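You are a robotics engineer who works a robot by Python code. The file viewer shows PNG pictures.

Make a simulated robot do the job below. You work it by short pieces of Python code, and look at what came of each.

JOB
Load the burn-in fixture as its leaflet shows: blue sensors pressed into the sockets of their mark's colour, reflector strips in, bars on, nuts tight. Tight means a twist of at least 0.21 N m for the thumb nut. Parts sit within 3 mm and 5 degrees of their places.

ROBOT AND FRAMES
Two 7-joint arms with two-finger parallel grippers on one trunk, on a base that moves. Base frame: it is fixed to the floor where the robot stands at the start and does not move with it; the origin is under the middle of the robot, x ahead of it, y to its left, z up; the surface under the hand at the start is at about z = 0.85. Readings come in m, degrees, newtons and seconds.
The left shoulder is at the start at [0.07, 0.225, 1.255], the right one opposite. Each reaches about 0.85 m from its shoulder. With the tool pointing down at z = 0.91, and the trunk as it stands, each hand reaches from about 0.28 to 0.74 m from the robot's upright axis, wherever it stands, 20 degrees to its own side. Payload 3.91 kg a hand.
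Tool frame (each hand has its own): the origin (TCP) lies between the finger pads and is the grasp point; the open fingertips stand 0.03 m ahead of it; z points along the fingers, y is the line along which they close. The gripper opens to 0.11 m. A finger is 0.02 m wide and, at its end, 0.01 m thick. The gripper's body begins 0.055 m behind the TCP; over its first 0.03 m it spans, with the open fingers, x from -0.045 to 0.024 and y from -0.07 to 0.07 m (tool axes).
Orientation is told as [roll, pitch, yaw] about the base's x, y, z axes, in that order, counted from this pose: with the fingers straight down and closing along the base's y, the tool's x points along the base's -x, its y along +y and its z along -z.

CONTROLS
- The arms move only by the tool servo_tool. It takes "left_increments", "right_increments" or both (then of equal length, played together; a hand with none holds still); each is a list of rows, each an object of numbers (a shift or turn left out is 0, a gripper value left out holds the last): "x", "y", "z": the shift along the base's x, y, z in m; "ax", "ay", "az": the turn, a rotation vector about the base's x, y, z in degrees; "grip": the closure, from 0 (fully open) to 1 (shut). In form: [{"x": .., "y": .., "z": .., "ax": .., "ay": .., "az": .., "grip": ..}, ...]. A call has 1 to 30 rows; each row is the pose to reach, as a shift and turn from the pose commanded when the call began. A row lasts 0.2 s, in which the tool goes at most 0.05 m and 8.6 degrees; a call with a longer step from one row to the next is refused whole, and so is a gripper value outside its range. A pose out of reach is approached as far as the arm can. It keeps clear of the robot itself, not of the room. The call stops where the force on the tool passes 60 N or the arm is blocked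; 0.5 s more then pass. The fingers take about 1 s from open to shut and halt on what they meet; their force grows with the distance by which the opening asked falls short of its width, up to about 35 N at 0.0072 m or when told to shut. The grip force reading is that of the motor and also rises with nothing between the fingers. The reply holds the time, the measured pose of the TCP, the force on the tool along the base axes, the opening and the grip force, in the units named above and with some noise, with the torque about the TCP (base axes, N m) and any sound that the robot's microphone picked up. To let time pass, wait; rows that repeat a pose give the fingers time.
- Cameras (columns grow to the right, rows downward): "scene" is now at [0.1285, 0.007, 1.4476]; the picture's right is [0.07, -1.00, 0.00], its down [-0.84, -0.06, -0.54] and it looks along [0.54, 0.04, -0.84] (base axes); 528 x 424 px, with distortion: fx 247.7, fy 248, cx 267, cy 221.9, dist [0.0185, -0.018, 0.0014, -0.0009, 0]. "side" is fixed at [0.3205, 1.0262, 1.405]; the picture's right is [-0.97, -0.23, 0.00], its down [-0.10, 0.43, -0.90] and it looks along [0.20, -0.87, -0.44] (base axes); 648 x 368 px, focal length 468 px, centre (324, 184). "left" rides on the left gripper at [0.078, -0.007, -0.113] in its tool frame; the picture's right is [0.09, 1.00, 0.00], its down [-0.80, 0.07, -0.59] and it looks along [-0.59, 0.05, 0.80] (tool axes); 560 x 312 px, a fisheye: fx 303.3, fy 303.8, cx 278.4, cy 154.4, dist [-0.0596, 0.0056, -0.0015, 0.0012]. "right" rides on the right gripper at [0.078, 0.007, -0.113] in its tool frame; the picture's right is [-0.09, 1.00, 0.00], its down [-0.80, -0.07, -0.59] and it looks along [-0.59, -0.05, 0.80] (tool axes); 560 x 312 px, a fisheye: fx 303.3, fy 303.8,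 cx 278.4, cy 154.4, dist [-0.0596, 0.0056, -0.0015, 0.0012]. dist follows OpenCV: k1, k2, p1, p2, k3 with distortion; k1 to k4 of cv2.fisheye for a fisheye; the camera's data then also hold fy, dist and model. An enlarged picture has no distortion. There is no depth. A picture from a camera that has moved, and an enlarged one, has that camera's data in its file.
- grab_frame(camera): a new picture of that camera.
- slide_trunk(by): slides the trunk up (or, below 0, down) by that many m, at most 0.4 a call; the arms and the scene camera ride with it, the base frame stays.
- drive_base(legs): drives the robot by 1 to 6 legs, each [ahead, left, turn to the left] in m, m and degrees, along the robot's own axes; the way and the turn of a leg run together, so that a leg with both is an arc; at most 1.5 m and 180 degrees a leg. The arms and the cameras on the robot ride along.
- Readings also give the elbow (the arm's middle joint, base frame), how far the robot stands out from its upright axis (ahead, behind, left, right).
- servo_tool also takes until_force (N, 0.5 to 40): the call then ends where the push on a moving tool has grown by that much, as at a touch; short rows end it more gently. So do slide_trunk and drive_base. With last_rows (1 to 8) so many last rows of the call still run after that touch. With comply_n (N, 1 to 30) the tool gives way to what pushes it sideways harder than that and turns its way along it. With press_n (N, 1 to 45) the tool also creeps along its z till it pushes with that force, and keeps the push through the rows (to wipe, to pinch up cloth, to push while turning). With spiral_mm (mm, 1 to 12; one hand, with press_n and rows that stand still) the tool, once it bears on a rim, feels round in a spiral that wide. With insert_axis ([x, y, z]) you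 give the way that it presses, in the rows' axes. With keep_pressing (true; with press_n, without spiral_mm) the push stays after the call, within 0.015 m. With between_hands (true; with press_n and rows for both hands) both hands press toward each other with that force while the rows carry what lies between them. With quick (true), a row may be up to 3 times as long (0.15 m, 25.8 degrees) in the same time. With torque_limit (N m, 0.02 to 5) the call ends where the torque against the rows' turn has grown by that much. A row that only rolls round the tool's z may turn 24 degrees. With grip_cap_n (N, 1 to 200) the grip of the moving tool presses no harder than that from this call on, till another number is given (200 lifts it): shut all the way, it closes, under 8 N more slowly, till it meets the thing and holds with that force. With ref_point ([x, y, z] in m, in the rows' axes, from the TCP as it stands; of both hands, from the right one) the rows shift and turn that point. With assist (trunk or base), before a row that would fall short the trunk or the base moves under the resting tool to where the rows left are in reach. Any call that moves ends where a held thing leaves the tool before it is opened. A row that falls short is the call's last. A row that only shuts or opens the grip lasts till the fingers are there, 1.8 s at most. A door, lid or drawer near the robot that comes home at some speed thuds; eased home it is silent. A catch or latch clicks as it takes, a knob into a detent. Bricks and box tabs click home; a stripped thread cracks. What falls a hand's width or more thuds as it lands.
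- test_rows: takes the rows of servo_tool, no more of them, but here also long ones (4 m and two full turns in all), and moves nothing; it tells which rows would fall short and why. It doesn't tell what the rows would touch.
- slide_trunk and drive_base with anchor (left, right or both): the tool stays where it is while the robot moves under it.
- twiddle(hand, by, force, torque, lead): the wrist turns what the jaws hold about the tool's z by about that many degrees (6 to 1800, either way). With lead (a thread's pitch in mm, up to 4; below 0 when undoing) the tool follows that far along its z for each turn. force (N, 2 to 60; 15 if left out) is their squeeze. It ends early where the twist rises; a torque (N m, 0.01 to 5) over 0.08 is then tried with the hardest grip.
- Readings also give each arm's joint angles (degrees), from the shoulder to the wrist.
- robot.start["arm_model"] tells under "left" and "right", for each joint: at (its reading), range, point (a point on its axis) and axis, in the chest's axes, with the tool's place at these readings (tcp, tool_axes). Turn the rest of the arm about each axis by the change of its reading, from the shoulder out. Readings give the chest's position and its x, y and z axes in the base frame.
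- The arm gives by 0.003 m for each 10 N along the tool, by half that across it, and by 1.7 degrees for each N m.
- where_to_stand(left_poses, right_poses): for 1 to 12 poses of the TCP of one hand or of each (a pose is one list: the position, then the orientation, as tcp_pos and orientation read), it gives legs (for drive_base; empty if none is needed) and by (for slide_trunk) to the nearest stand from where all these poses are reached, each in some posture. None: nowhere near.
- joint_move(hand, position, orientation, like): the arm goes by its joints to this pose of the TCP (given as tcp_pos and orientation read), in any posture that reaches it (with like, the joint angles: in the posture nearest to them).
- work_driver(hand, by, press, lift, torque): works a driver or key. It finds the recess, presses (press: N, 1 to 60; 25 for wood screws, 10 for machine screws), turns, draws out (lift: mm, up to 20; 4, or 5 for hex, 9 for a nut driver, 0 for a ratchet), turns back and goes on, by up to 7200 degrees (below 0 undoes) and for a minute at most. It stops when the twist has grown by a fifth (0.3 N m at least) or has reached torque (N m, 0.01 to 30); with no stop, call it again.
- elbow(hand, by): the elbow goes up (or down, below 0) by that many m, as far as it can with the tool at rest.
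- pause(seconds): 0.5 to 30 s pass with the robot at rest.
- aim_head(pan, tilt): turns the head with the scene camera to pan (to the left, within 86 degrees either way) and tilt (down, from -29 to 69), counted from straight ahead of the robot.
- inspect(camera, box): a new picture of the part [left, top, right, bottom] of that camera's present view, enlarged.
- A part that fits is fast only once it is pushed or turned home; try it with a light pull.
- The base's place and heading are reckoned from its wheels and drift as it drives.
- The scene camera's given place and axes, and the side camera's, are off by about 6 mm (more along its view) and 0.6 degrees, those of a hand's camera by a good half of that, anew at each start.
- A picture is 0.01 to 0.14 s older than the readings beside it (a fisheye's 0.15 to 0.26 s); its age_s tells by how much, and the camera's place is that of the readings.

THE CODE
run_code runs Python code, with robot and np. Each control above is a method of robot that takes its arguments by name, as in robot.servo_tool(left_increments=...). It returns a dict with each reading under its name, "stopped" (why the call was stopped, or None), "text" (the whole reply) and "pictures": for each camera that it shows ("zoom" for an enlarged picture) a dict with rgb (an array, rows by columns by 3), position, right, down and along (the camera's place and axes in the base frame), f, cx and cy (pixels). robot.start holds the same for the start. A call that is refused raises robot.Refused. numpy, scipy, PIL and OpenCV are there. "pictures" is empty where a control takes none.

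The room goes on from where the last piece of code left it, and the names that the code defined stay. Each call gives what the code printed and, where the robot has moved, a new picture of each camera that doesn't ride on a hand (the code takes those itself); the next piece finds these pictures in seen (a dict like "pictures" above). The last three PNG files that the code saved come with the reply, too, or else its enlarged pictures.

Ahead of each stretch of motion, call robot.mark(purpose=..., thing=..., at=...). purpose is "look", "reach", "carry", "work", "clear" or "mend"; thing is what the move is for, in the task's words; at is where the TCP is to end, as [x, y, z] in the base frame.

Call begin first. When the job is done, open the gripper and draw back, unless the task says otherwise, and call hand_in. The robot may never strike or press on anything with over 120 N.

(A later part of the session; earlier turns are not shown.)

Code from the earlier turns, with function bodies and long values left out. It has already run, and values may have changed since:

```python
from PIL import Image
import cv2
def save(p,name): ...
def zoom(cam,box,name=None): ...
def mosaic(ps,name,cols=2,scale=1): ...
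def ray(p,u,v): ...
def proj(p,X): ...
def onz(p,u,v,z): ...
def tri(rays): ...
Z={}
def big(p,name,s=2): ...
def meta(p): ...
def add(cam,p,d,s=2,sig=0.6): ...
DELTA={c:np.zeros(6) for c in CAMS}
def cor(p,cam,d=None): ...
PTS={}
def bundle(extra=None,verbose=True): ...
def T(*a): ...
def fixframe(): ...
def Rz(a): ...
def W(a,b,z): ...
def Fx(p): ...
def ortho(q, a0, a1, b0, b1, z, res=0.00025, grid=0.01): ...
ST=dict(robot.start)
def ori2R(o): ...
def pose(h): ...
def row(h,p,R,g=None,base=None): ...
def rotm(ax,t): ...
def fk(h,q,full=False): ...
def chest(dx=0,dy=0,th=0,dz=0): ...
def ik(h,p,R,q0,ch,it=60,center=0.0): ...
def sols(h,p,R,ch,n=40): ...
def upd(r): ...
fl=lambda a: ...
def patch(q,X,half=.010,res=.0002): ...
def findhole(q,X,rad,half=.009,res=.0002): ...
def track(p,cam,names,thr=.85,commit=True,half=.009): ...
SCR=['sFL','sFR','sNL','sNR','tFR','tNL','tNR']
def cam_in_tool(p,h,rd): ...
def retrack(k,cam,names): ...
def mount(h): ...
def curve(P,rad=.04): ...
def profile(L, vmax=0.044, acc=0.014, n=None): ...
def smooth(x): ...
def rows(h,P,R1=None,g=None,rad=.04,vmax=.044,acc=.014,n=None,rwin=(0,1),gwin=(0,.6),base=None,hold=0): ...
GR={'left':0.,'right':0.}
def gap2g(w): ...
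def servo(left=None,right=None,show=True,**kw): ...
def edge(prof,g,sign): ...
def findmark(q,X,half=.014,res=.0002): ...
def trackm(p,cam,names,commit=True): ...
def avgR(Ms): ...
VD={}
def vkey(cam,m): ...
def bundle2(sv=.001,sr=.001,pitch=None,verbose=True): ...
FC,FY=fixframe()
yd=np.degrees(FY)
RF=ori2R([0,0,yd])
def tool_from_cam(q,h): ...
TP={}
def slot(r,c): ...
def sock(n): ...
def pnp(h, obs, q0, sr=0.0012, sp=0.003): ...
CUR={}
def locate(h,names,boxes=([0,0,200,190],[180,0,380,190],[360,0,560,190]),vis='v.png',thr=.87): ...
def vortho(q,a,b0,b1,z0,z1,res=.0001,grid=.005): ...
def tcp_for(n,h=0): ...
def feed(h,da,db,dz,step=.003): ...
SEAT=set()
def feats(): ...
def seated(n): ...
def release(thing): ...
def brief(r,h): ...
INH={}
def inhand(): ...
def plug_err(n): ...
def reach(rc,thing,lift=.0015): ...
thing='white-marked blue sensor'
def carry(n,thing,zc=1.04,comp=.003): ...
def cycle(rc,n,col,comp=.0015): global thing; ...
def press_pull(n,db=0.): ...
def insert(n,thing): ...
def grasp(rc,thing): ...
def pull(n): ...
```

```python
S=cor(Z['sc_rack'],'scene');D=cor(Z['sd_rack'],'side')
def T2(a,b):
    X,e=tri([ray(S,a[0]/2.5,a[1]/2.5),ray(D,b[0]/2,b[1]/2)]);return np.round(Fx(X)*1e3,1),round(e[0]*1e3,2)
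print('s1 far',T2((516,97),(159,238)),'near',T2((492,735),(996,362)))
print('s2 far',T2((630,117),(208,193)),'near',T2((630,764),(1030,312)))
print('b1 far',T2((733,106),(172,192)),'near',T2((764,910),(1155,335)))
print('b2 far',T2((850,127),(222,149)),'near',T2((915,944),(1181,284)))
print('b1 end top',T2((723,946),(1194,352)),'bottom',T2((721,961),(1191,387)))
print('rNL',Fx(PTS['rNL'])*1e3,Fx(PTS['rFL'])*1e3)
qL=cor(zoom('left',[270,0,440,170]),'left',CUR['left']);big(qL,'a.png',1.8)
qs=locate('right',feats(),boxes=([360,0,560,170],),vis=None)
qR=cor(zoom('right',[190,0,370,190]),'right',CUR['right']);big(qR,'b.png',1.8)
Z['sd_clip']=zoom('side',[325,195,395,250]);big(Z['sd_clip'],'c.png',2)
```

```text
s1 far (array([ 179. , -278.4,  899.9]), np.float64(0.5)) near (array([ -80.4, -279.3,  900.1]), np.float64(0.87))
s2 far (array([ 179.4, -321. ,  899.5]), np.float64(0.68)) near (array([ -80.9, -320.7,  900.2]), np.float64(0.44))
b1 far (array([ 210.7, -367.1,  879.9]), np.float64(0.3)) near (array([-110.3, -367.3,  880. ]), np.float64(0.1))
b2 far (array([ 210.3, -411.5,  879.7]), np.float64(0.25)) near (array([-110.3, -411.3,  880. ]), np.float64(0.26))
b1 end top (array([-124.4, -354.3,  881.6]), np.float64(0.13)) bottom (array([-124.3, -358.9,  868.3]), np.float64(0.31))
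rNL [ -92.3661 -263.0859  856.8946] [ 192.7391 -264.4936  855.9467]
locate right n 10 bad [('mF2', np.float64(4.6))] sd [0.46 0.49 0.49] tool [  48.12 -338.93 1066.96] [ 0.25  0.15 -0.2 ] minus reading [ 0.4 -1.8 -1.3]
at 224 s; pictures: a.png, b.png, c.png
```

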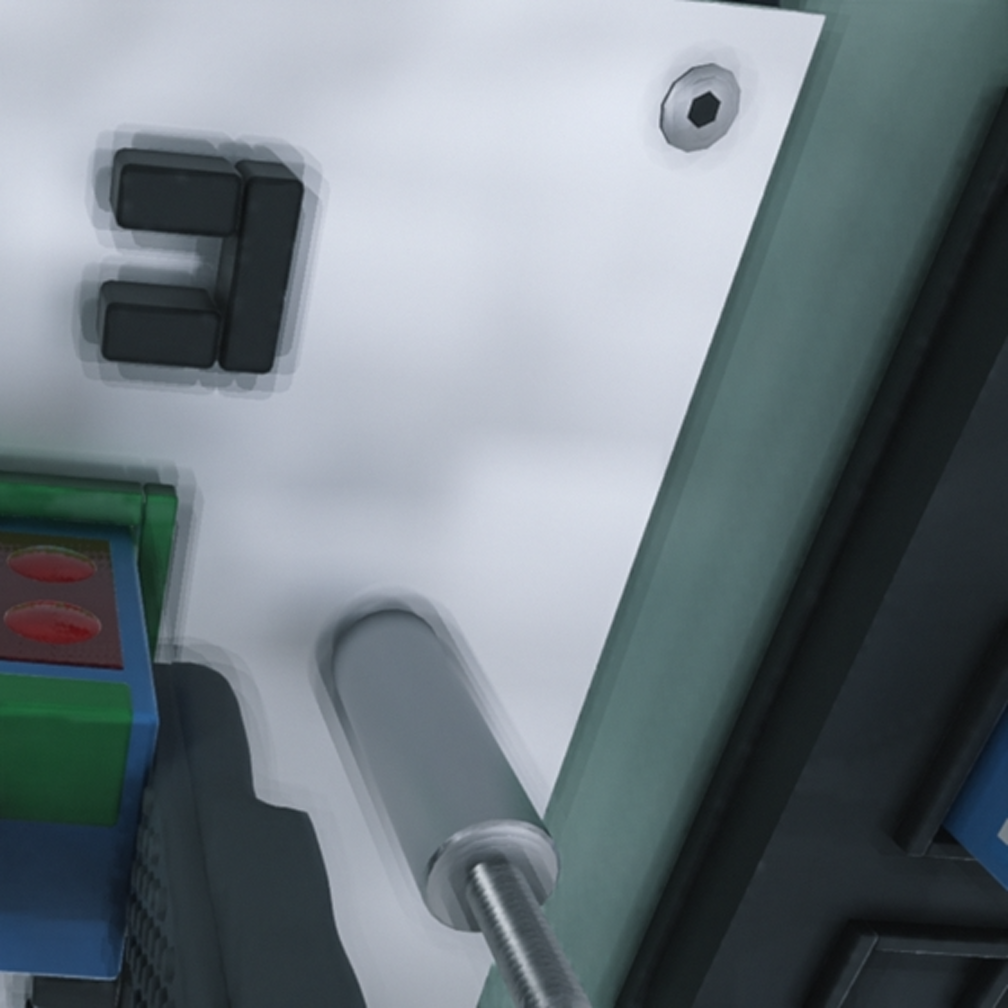

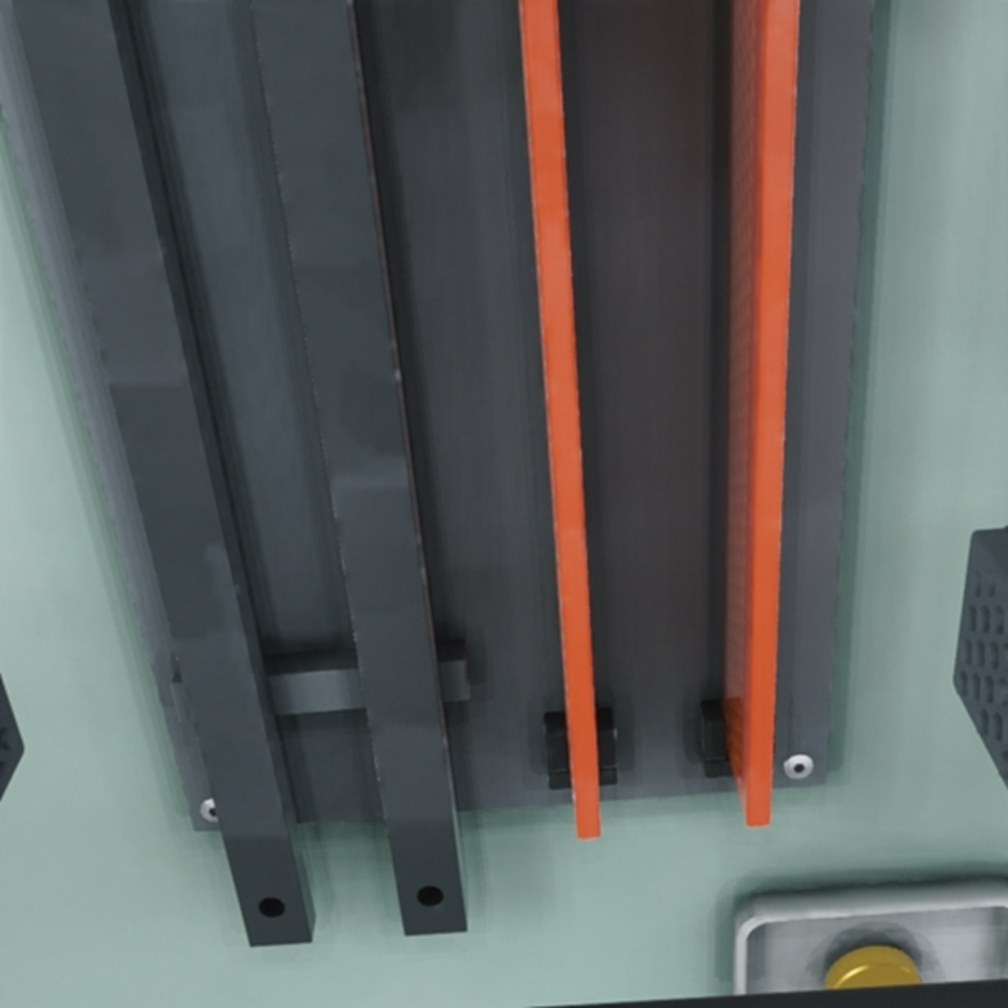

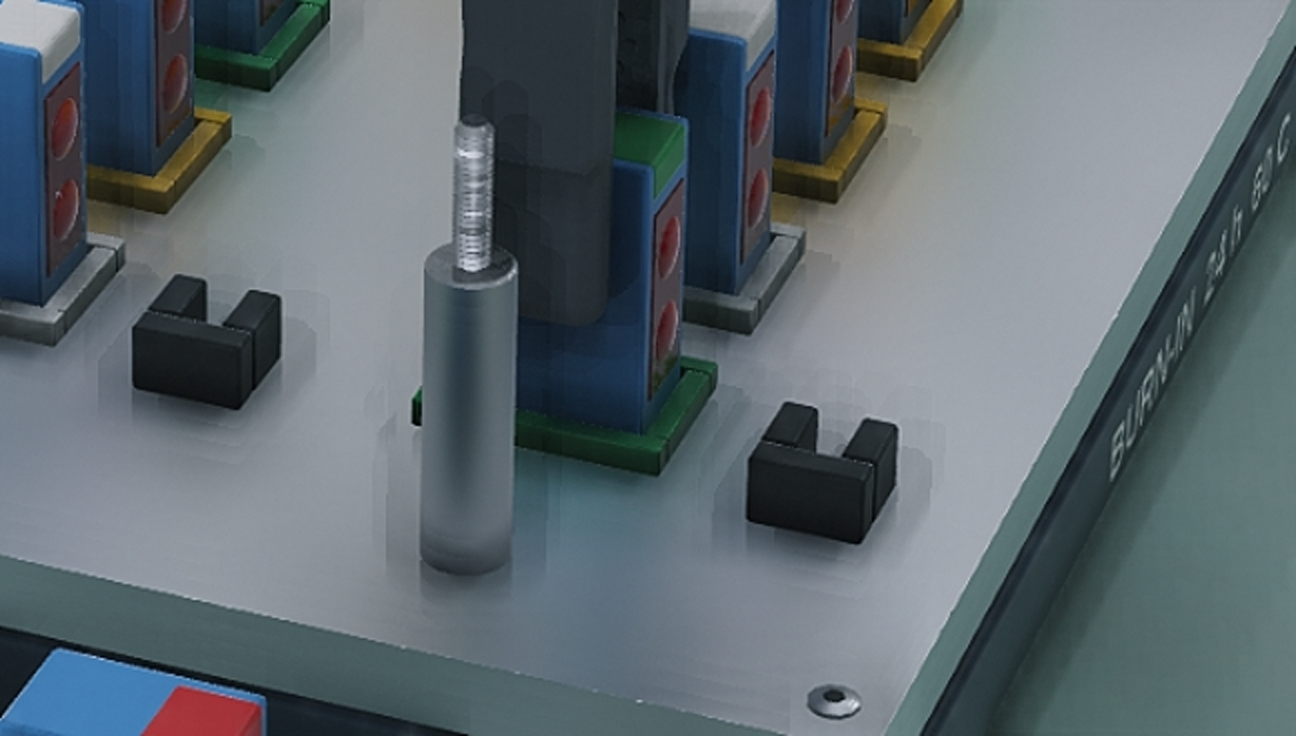

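```python
Dq=cor(Z['sd_clip'],'side')
for a,b in(((272,373),(747,459)),((302,183),(867,479))):
    X,e=tri([ray(qL,a[0]/1.8,a[1]/1.8),ray(Dq,b[0]/2,b[1]/2)]);print(Fx(X)*1e3,e)
print('post shoulder',Fx(tri([ray(qL,492/1.8,873/1.8),ray(Dq,471/2,263/2)])[0])*1e3)
qrf=cor(Z['r_fix'],'right',DELTA['right']+VD[vkey('right',Z['r_fix'])])
A=ortho(qL,-.095,-.055,.105,.145,.895,.0001,.005)
B=ortho(qrf,.005,.045,.105,.145,.895,.0001,.005)
C_=ortho(qrf,.005,.045,-.145,-.105,.895,.0001,.005)
E=ortho(qrf,-.095,-.055,-.145,-.105,.895,.0001,.005)
mosaic([B,C_,A,E],'a.png',2,1.3)
Image.fromarray(ortho(qR,-.03,.235,-.345,-.255,.900,.0002,.01).transpose(1,0,2)[::-1].copy()).save('b.png')
Image.fromarray(ortho(qR,.15,.235,-.435,-.345,.880,.00012,.005)).save('c.png')
```

```text
[-67.1498 136.5948 895.2345] [np.float64(0.00015156815800448686), np.float64(0.00015156815800444686)]
[-85.6396 135.9844 895.8946] [np.float64(0.0001884589823698258), np.float64(0.0001884589823696208)]
post shoulder [-30.5457 160.1084 933.8808]
at 224 s; pictures: a.png, b.png, c.png
```

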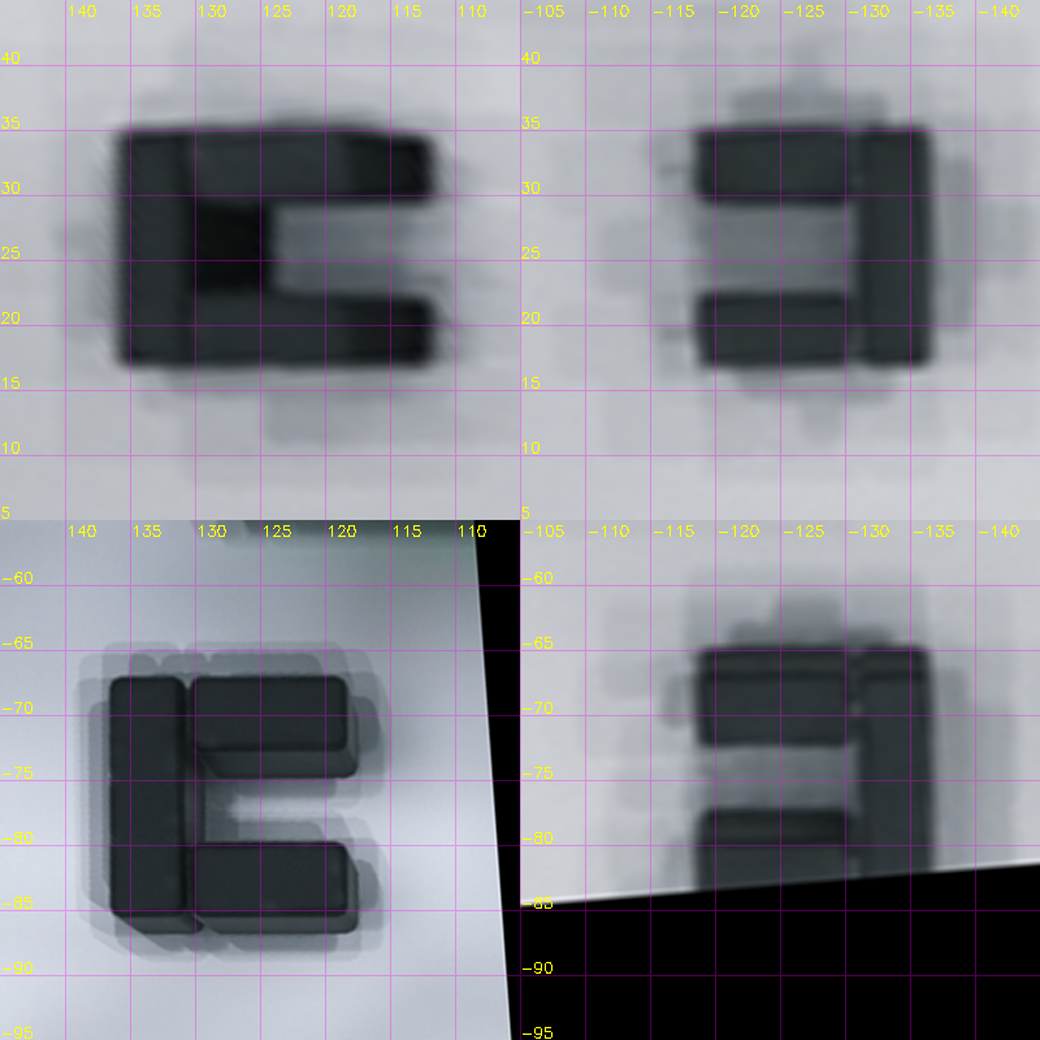

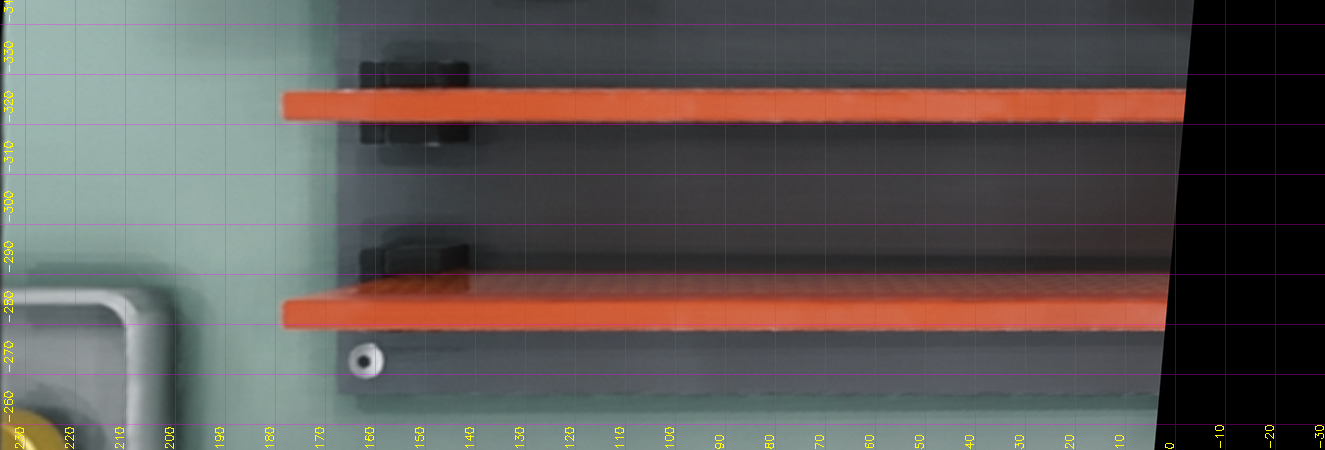

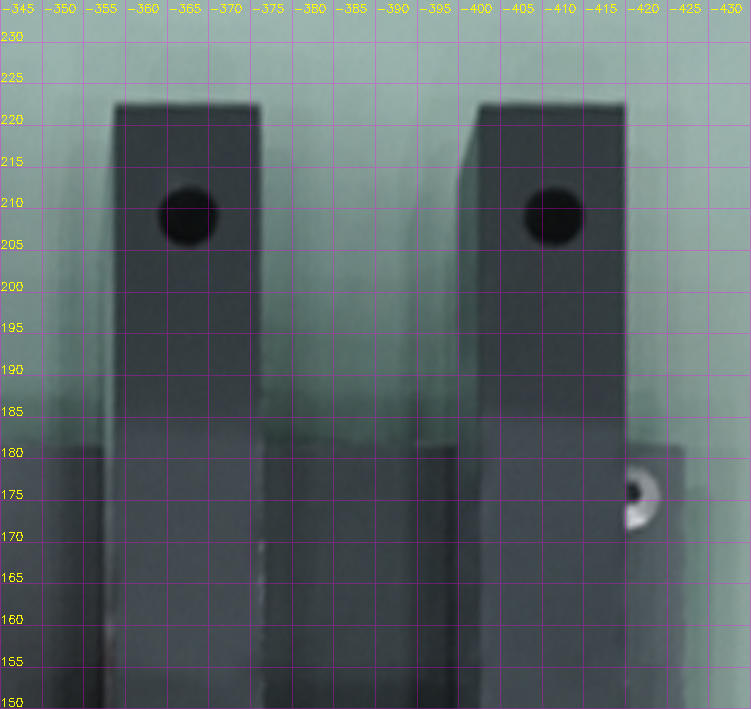

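```python
RL=ori2R([0,0,yd-90]);RR=ori2R([0,0,yd+90])
for nm_,h,p_,R_,q0_ in[('park','left',W(0,.22,1.045),RL,ST['left_joint angles'])]+[('r','right',W(a,0,z),RR,[100,30,-110,80,-70,20,60]) for a in(.072,.026,-.03,-.076) for z in(.938,1.04)]+[('r','right',W(.05,b,.895),RF,ST['right_joint angles']) for b in(-.282,-.411)]:
    q,e,mg,el=ik(h,p_,R_,q0_,chest(),center=8);print(nm_,p_,np.round(q),round(e*1e3,1),round(mg),el)
p0=TP['left'][0]+[0,0,.001];park=W(0,.22,1.045)
GR['left']=gap2g(.031)
Lr=rows('left',[np.r_[p0[:2],1.035],park],RL,g=0.,base=(p0,TP['left'][1]),rad=.04,rwin=(.22,1),gwin=(.45,.95))
print(len(Lr),[(round(x['z'],3),round(x['az']),round(x['grip'],2)) for x in Lr]);print(robot.test_rows(left_increments=Lr)['text'])
```

```text
park [0.5069 0.2828 1.045 ] [ 126.   44. -132.   96.  -72.   23.   37.] 0.0 12 [0.2608 0.4234 1.3759]
r [0.5419 0.054  0.938 ] [ 100.  -10. -122.   58.  -66.   25.   80.] 0.0 13 [ 0.3609 -0.1575  1.2938]
r [0.5419 0.054  1.04  ] [ 115.  -10. -125.   64.  -65.   39.   84.] 0.0 13 [ 0.34   -0.1585  1.3701]
r [0.4965 0.0615 0.938 ] [ 102.   -6. -119.   72.  -64.   21.   89.] 0.0 17 [ 0.3622 -0.1744  1.3076]
r [0.4965 0.0615 1.04  ] [ 118.   -6. -121.   77.  -63.   35.   93.] 0.0 17 [ 0.3362 -0.1761  1.3868]
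r [0.4413 0.0707 0.938 ] [ 104.   -5. -117.   84.  -63.   17.   99.] 0.0 18 [ 0.3612 -0.1823  1.3188]
r [0.4413 0.0707 1.04  ] [ 121.   -4. -117.   89.  -61.   31.  103.] 0.0 19 [ 0.3304 -0.1869  1.4011]
r [0.3959 0.0782 0.938 ] [ 105.   -5. -116.   92.  -62.   14.  107.] 0.0 18 [ 0.3596 -0.1809  1.3248]
r [0.3959 0.0782 1.04  ] [ 123.   -4. -114.   97.  -60.   29.  111.] 0.0 19 [ 0.3257 -0.1889  1.4096]
r [ 0.4741 -0.2206  0.895 ] [  98.   43. -119.   99.  -66.    2.  154.] 0.0 18 [ 0.3018 -0.4166  1.2767]
r [ 0.453  -0.3479  0.895 ] [ 100.   62. -122.   99.  -67.    1.  135.] 0.0 17 [ 0.227  -0.4819  1.2725]
21 [(0.002, 0, 0.72), (0.008, 0, 0.72), (0.018, 0, 0.72), (0.028, 0, 0.72), (0.039, 0, 0.72), (0.05, -2, 0.72), (0.061, -5, 0.72), (0.071, -10, 0.72), (0.081, -16, 0.72), (0.089, -23, 0.68), (0.094, -30, 0.61), (0.097, -38, 0.54), (0.099, -47, 0.48), (0.1, -55, 0.41), (0.101, -63, 0.34), (0.102, -70, 0.27), (0.102, -77, 0.2), (0.103, -82, 0.13), (0.104, -86, 0.06), (0.104, -89, 0.0), (0.104, -90, 0.0)]
every row is in reach
at 224 s; pictures: scene, side
```

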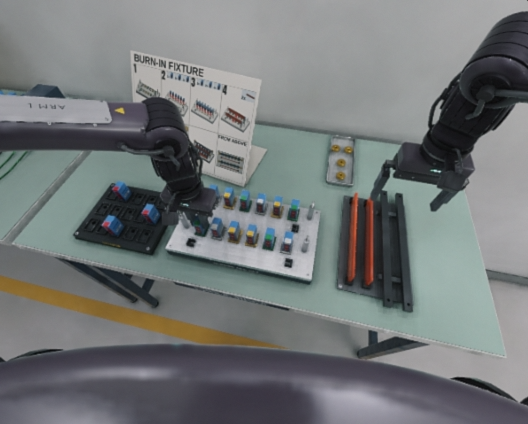

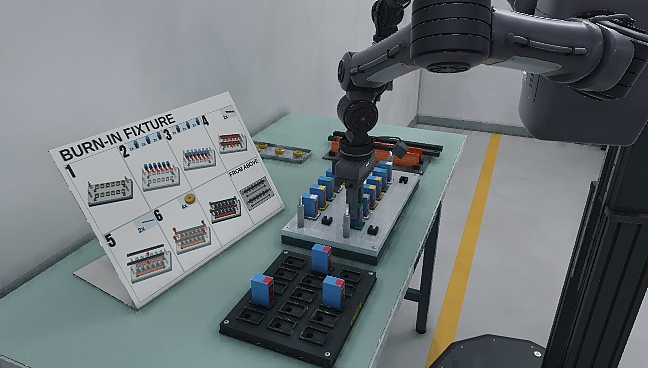

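```python
robot.mark(purpose='clear',thing=thing,at=fl(park))
servo([dict(grip=gap2g(.031))],show=False)
r=servo(Lr)
thing='reflector strip'
t=W(.0494,-.2818,.910)
Rr=rows('right',[t+[0,0,.075],t+[0,0,.032]],RF,g=gap2g(.024),base=TP['right'],acc=.009,gwin=(0,.5))
robot.mark(purpose='reach',thing=thing,at=fl(t))
r=servo(right=Rr)
SCR2=SCR+['rNL','rFL']
qs=locate('right',feats()+['rFL'],vis='v.png');big(qs[1],'a.png',1.5)
ql=locate('left',feats(),vis=None);p=robot.grab_frame(camera='left')['pictures']['left'];big(p,'b.png',2)
```

```text
t=230.1 left fix [   1.4  220.5 1046.2] ori [-0.2, -0.4, -99.3] F [-0.9, -0.3, -0.6] M [0.0, 0.01, 0.02] gap 0.1096 gf 0.0
t=232.3 right fix [  49.6 -279.3  940.7] ori [0.1, 0.0, -9.6] F [-0.1, 1.2, 0.1] M [0.0, -0.01, 0.01] gap 0.0241 gf 0.1
locate right n 3 bad [('sNR', np.float64(4.1))] sd [0.64 0.74 0.57] tool [  49.35 -280.04  940.9 ] [ 0.03  0.11 -0.22] minus reading [-0.2 -0.7  0.2]
locate left n 11 bad [] sd [0.39 0.33 0.22] tool [   1.01  220.89 1045.76] [ -0.2   -0.45 -89.69] minus reading [ 0.7 -0.5 -0.2]
at 232 s; pictures: scene, side, v.png, a.png, b.png
```

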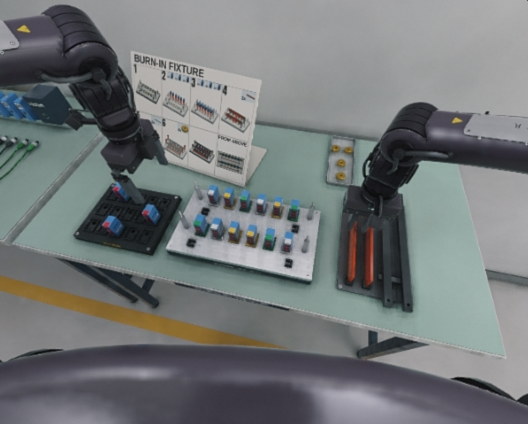

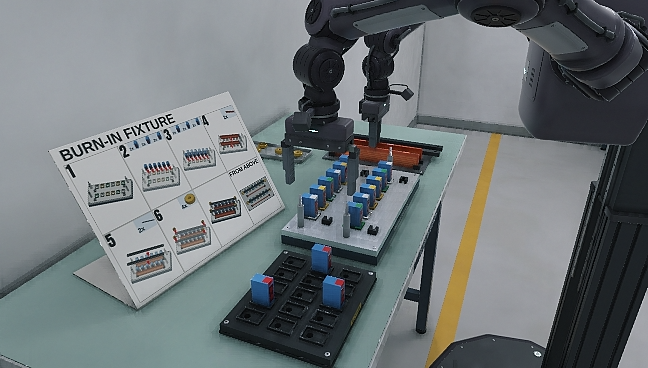

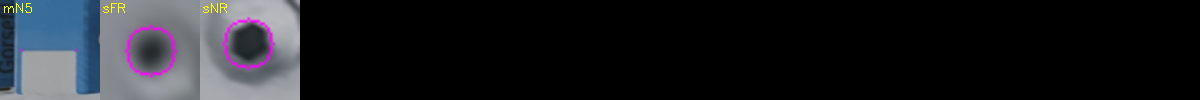

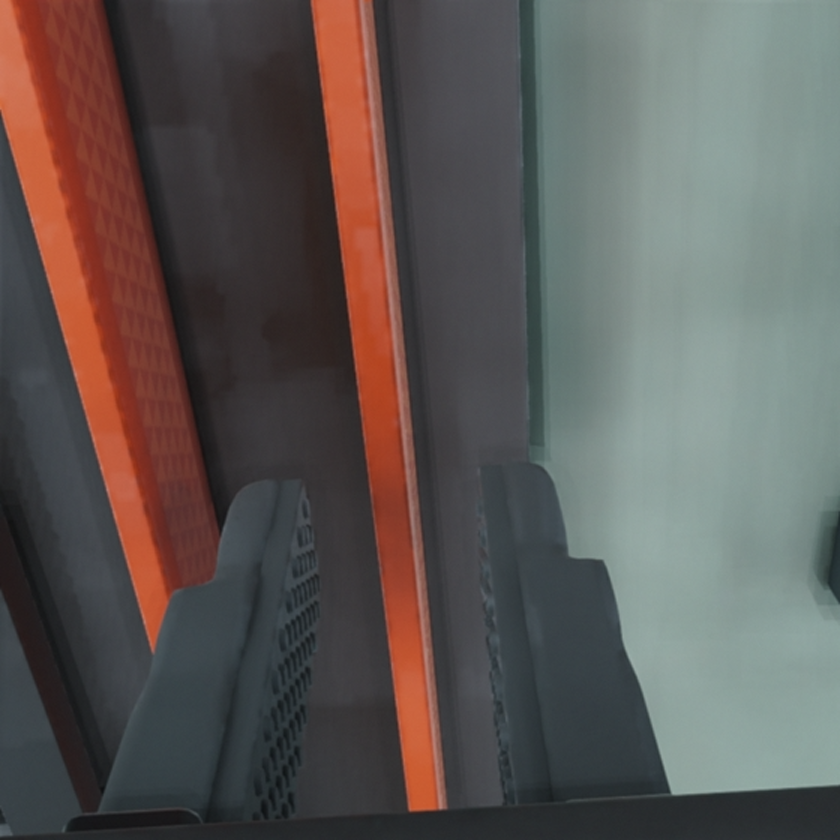

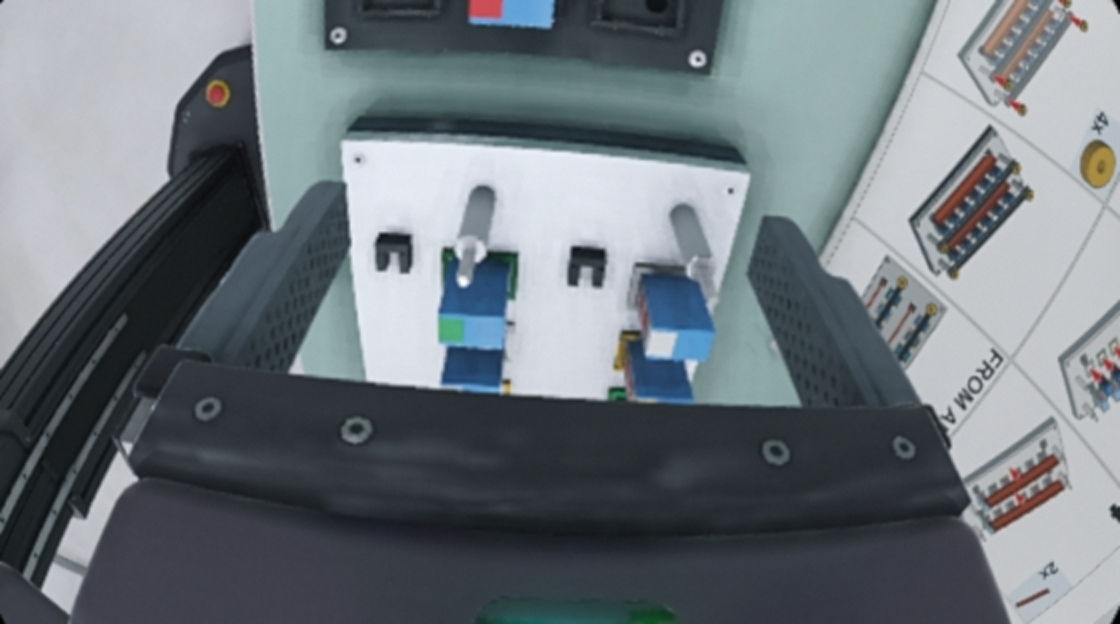

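```python
def lineb(q,a_list,b0,z,half=.008,score=lambda g:(g[...,0]-g[...,2])):
    out=[]
    for a in a_list:
        im,ok,AA,BB=patch(q,W(a,b0,z),half,.0001)
        s=score(im.astype(np.float32))[np.abs(AA[:,0])<.002].mean(0)
        e1,_=edge(s,BB[0],1);e2,_=edge(s,BB[0],-1);out.append((a*1e3,(b0+(e1+e2)/2)*1e3,(e1-e2)*1e3))
    return np.array(out)
print(lineb(qs[1],[-.005,.02,.045,.07,.09],-.282,.900))
Image.fromarray(ortho(qs[1],-.02,.10,-.335,-.255,.900,.00015,.005)).save('a.png')
q=cor(zoom('right',[0,0,560,100]),'right',CUR['right']);big(q,'b.png',2)
```

```text
[[  -5.     -281.1361    5.8161]
 [  20.     -281.2051    5.7055]
 [  45.     -280.3532    7.5063]
 [  70.     -280.3737    7.4757]
 [  90.     -281.3015    5.7276]]
at 232 s; pictures: a.png, b.png
```

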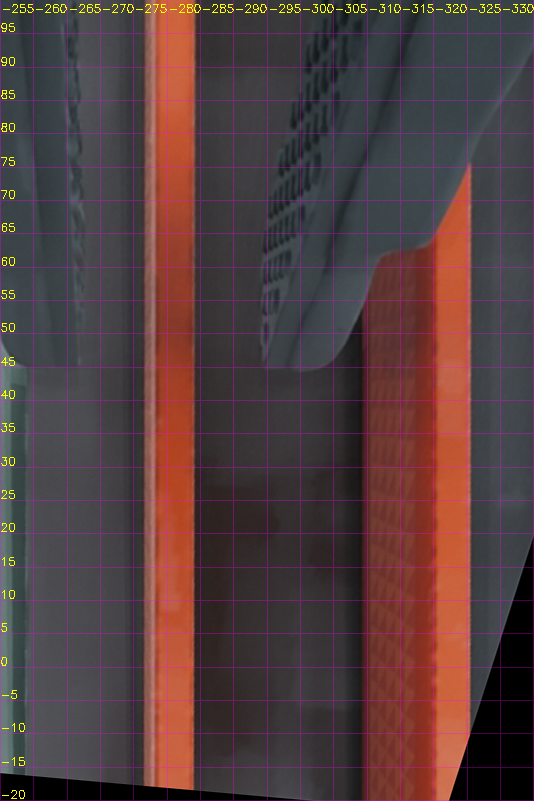

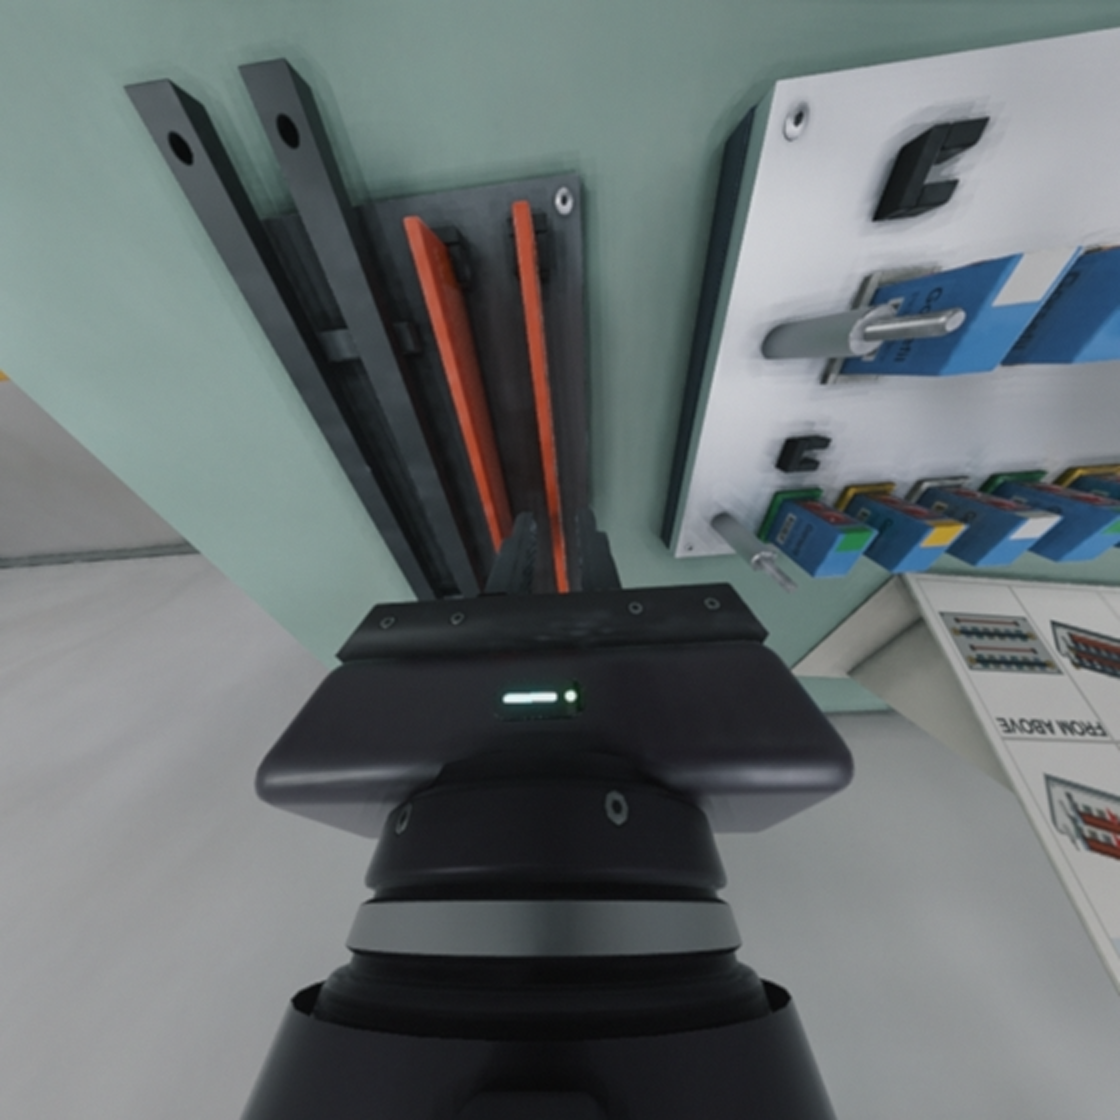

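```python
t=W(.0494,-.2812,.910)
R_=rows('right',[t],ori2R([0,0,yd-.05]),base=TP['right'],acc=.008);R_.append(dict(R_[-1],grip=1.0))
r=servo(right=R_);assert r['stopped'] is None and .003<r['right_finger_gap']<.007
qs=locate('right',feats(),vis=None)
print(lineb(qs[1],[-.005,.01,.025],-.282,.900))
g0=TP['right'];INH['sz']=.900-g0[0][2];print(INH['sz'])
p0=g0[0];tt=W(.026,-.001,.903+.045-INH['sz'])
R_=rows('right',[np.r_[p0[:2],1.045],np.r_[tt[:2],1.045],tt],RR,base=g0,rad=[.04,.04],acc=.010,vmax=.03,rwin=(.24,.82))
print(len(R_),[(round(Fx(p0+[x['x'],x['y'],x['z']])[1]*1e3),round(p0[2]+x['z'],3),round(x['az'])) for x in R_]);print(robot.test_rows(right_increments=R_)['text'])
```

```text
t=234.1 right fix [  48.5 -281.6  911.6] ori [-0.1, -0.3, -9.2] F [-0.1, 0.6, 0.3] M [0.01, 0.01, -0.06] gap 0.005 gf 35.0
too few features ['sFR']
[[  -5.     -281.2913    5.7668]
 [  10.     -280.4415    7.4738]
 [  25.     -281.3512    5.6426]]
-0.010764646738795958
28 [(-281, np.float64(0.915), 0), (-281, np.float64(0.926), 0), (-281, np.float64(0.943), 0), (-281, np.float64(0.962), 0), (-281, np.float64(0.981), 0), (-281, np.float64(1.0), 0), (-280, np.float64(1.019), 0), (-271, np.float64(1.035), 2), (-254, np.float64(1.044), 5), (-235, np.float64(1.045), 10), (-217, np.float64(1.045), 15), (-198, np.float64(1.045), 22), (-179, np.float64(1.045), 30), (-160, np.float64(1.045), 38), (-141, np.float64(1.045), 46), (-122, np.float64(1.045), 54), (-103, np.float64(1.045), 62), (-84, np.float64(1.045), 70), (-65, np.float64(1.045), 76), (-46, np.float64(1.045), 82), (-27, np.float64(1.044), 86), (-11, np.float64(1.035), 89), (-2, np.float64(1.018), 90), (-1, np.float64(0.999), 90), (-1, np.float64(0.982), 90), (-1, np.float64(0.969), 90), (-1, np.float64(0.961), 90), (-1, np.float64(0.959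), 90)]
every row is in reach
at 234 s; pictures: scene, side, 497_zoom.png, 498_zoom.png, 499_zoom.png
```

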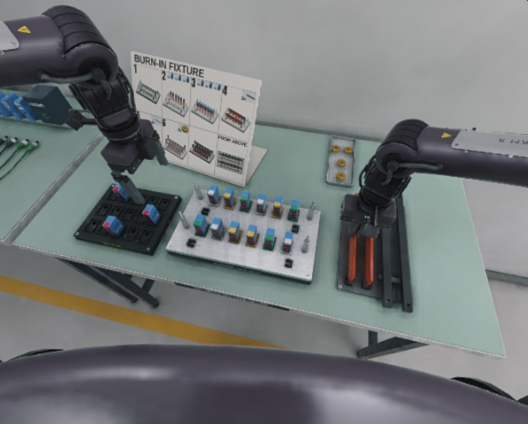

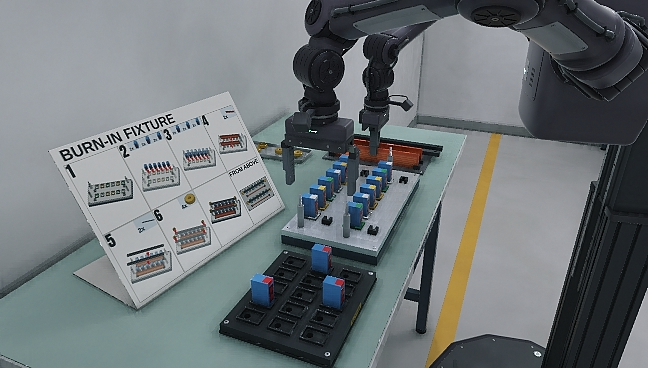

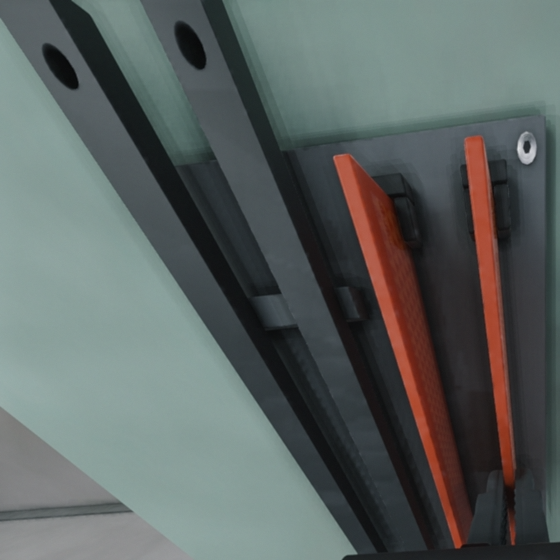

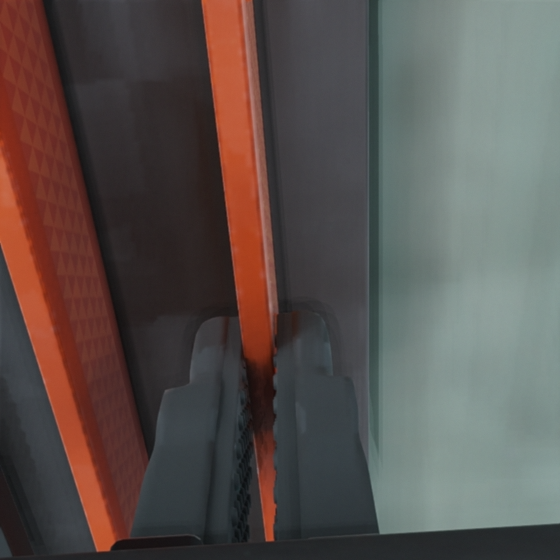

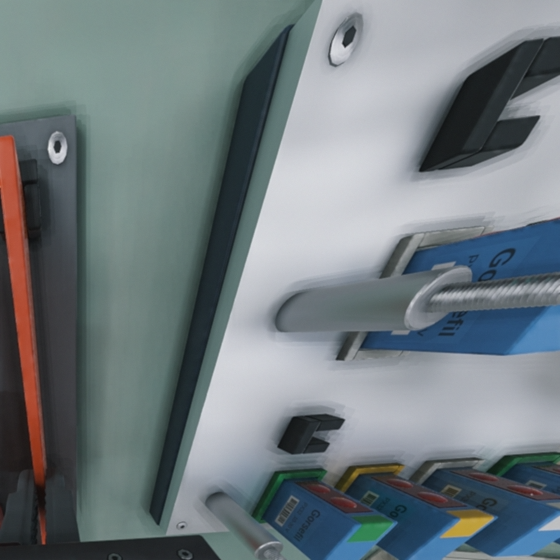

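```python
robot.mark(purpose='carry',thing=thing,at=fl(W(.026,0,.883+.045-INH['sz'])))
r=servo(right=R_)
def zbox(cam,X,w,h=None):
    p=robot.grab_frame(camera=cam)['pictures'][cam];d=CUR[cam] if cam in('left','right') else DELTA[cam]
    u,v=proj(cor(p,cam,d),X)[0];h=h or w;H,Wd=p['rgb'].shape[:2]
    u=np.clip(u,w/2,Wd-w/2);v=np.clip(v,h/2,H-h/2)
    return cor(zoom(cam,[int(u-w/2),int(v-h/2),int(u+w/2),int(v+h/2)]),cam,d)
qs=locate('right',feats(),vis='v.png')
ql=locate('left',feats(),vis=None)
def ends(a,b=.13,z=.9):
    return [zbox('left',W(a,b,z),60),zbox('scene',W(a,b,z+.01),50),zbox('scene',W(a,-b,z+.01),50),zbox('side',W(a,-b,z),50),zbox('side',W(a,b,z),50)]
E=ends(.026);mosaic(E+[qs[1]],'a.png',3,.9)
```

```text
t=240.8 right fix [ 28.2  -0.4 958.9] ori [-0.2, -0.2, 80.6] F [0.7, -0.7, -0.7] M [0.03, -0.03, 0.0] gap 0.005 gf 34.8
locate right n 10 bad [] sd [0.21 0.21 0.15] tool [ 27.24  -1.   957.76] [-0.19 -0.11 89.99] minus reading [-0.9 -0.6 -1.1]
locate left n 11 bad [] sd [0.42 0.33 0.22] tool [   0.61  221.63 1045.09] [ -0.14  -0.42 -89.69] minus reading [0.  0.  0.3]
at 241 s; pictures: scene, side, v.png, a.png
```

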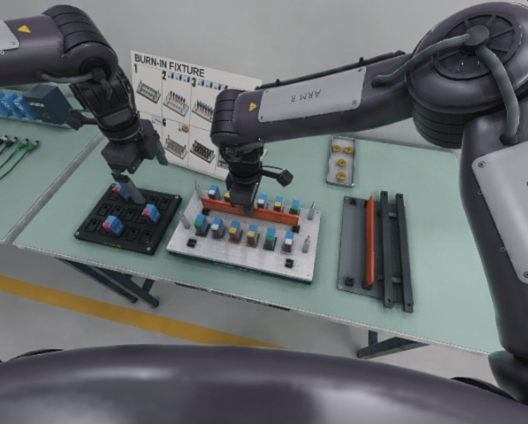

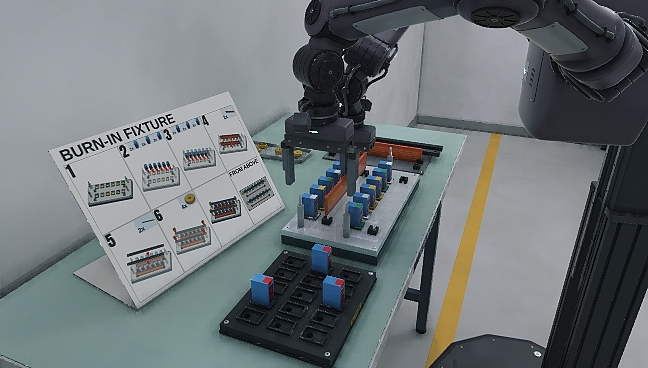

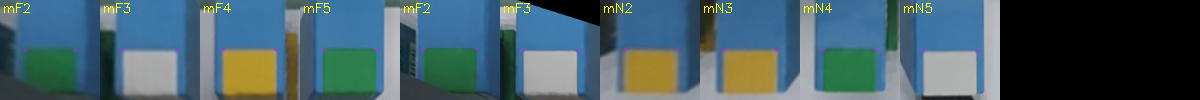

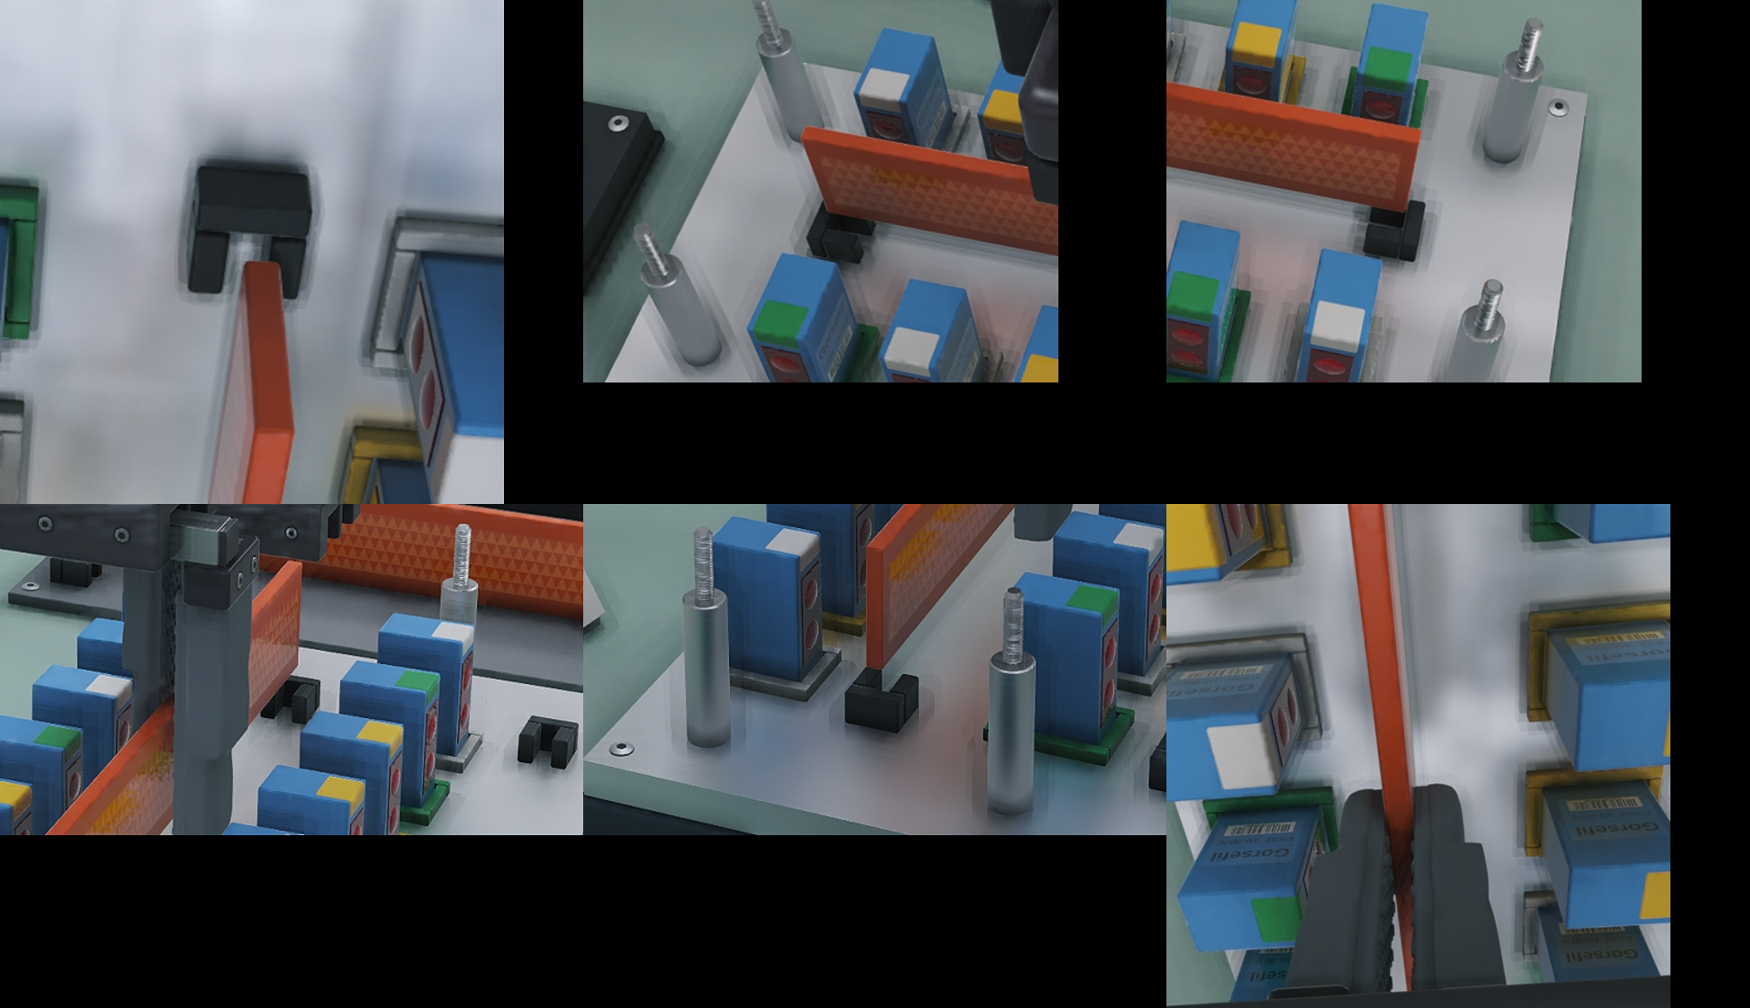

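```python
def locate_fixed(cam,boxes,names=None):
    names=names or feats();ps=[zoom(cam,list(b)) for b in boxes];x=np.zeros(6)
    for it in range(2):
        obs=[];nm=[]
        for p_ in ps:
            q=cor(p_,cam,DELTA[cam]+x)
            for n in names:
                X=PTS[n]
                if n[0]=='m': f=findmark(q,X);ok=f is not None and f[1]
                else: f=findhole(q,X,.0014,.0065 if it==0 else .004);ok=f is not None and f[1]>.85
                if ok: u=proj(q,f[0])[0];obs.append((p_,X,u[0],u[1],.5));nm.append(n)
        x,res,sd=pnp(cam,obs,x,sr=.002,sp=.003)
    CUR[cam]=DELTA[cam]+x;print(cam,'n',len(obs),'bad',[(a,round(b,1)) for a,b in zip(nm,res) if b>2.5],np.round(x[:3]*1e3,1))
def addmarks():
    for k in [k for k in PTS if k[0]=='m' and k[1] in'FN' and k not in SEAT]:
        fs=[f for f in(findmark(q,PTS[k]) for q in ql) if f is not None and f[1]]
        if fs and np.abs(fs[0][3][:2]).max()<.002: print('seated',k,np.round(fs[0][3]*1e3,2));PTS[k]=fs[0][0];SEAT.add(k)
addmarks()
SCB=([165,180,245,262],[245,195,325,285]);SDB=([275,185,385,260],[320,150,425,215])
locate_fixed('scene',SCB);locate_fixed('side',SDB)
def zbox(cam,X,w,h=None):
    p=robot.grab_frame(camera=cam)['pictures'][cam];d=CUR[cam]
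    u,v=proj(cor(p,cam,d),X)[0];h=h or w;H,Wd=p['rgb'].shape[:2]
    u=np.clip(u,w/2,Wd-w/2);v=np.clip(v,h/2,H-h/2)
    return cor(zoom(cam,[int(u-w/2),int(v-h/2),int(u+w/2),int(v+h/2)]),cam,d)
def bortho(q,b,a0,a1,z0,z1,res=.0001,grid=.005):
    Zs=np.arange(z1,z0,-res)-res/2;A=np.arange(a0,a1,res)+res/2
    AA,ZZ=np.meshgrid(A,Zs)
    P=np.stack([AA.ravel(),0*AA.ravel()+b,0*AA.ravel()],1)@Rz(FY).T+FC;P[:,2]=ZZ.ravel()
    uv=proj(q,P).reshape(len(Zs),len(A),2).astype(np.float32)-0.5
    im=cv2.remap(q['rgb'],uv[...,0],uv[...,1],cv2.INTER_CUBIC);o=im.copy()
    for z in np.arange(np.ceil(z0/grid)*grid,z1,grid):
        y=int(round((z1-z)/res));cv2.line(o,(0,y),(len(A),y),(255,0,255),1)
        for m in(im,o):cv2.putText(m,'%d'%round(z*1e3),(0,y-2),0,.38,(255,255,0),1)
    for a in np.arange(np.ceil(a0/grid)*grid,a1,grid):
        x=int(round((a-a0)/res));cv2.line(o,(x,0),(x,len(Zs)),(255,0,255),1)
        for m in(im,o):cv2.putText(m,'%d'%round(a*1e3),(x+1,12),0,.38,(255,255,0),1)
    return cv2.addWeighted(im,.7,o,.3,0)
def strip_views(a,af,bl,name='a.png',z0=.880,z1=.920):
    E=ends(a)
    ims=[bortho(E[0],bl,a-.02,a+.02,z0,z1),bortho(E[4],bl,a-.02,a+.02,z0,z1),vortho(E[1],af,.11,.15,z0,z1),vortho(E[2],af,-.15,-.11,z0,z1),vortho(E[3],af,-.15,-.11,z0,z1),vortho(E[4],af,.11,.15,z0,z1)]
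    mosaic(ims,name,3,1.3);return E
E=strip_views(.026,.0245,.13)
```

```text
seated mF0 [ 0.11  0.06 15.26]
seated mN0 [-0.17  0.41 15.1 ]
scene n 14 bad [('mN0', np.float64(4.1))] [ 0.6 -0.5 -0.1]
side n 15 bad [('mN0', np.float64(6.7)), ('mN0', np.float64(5.0)), ('mN4', np.float64(2.7)), ('sNR', np.float64(3.2))] [1.2 1.4 1.9]
at 241 s; pictures: a.png
```

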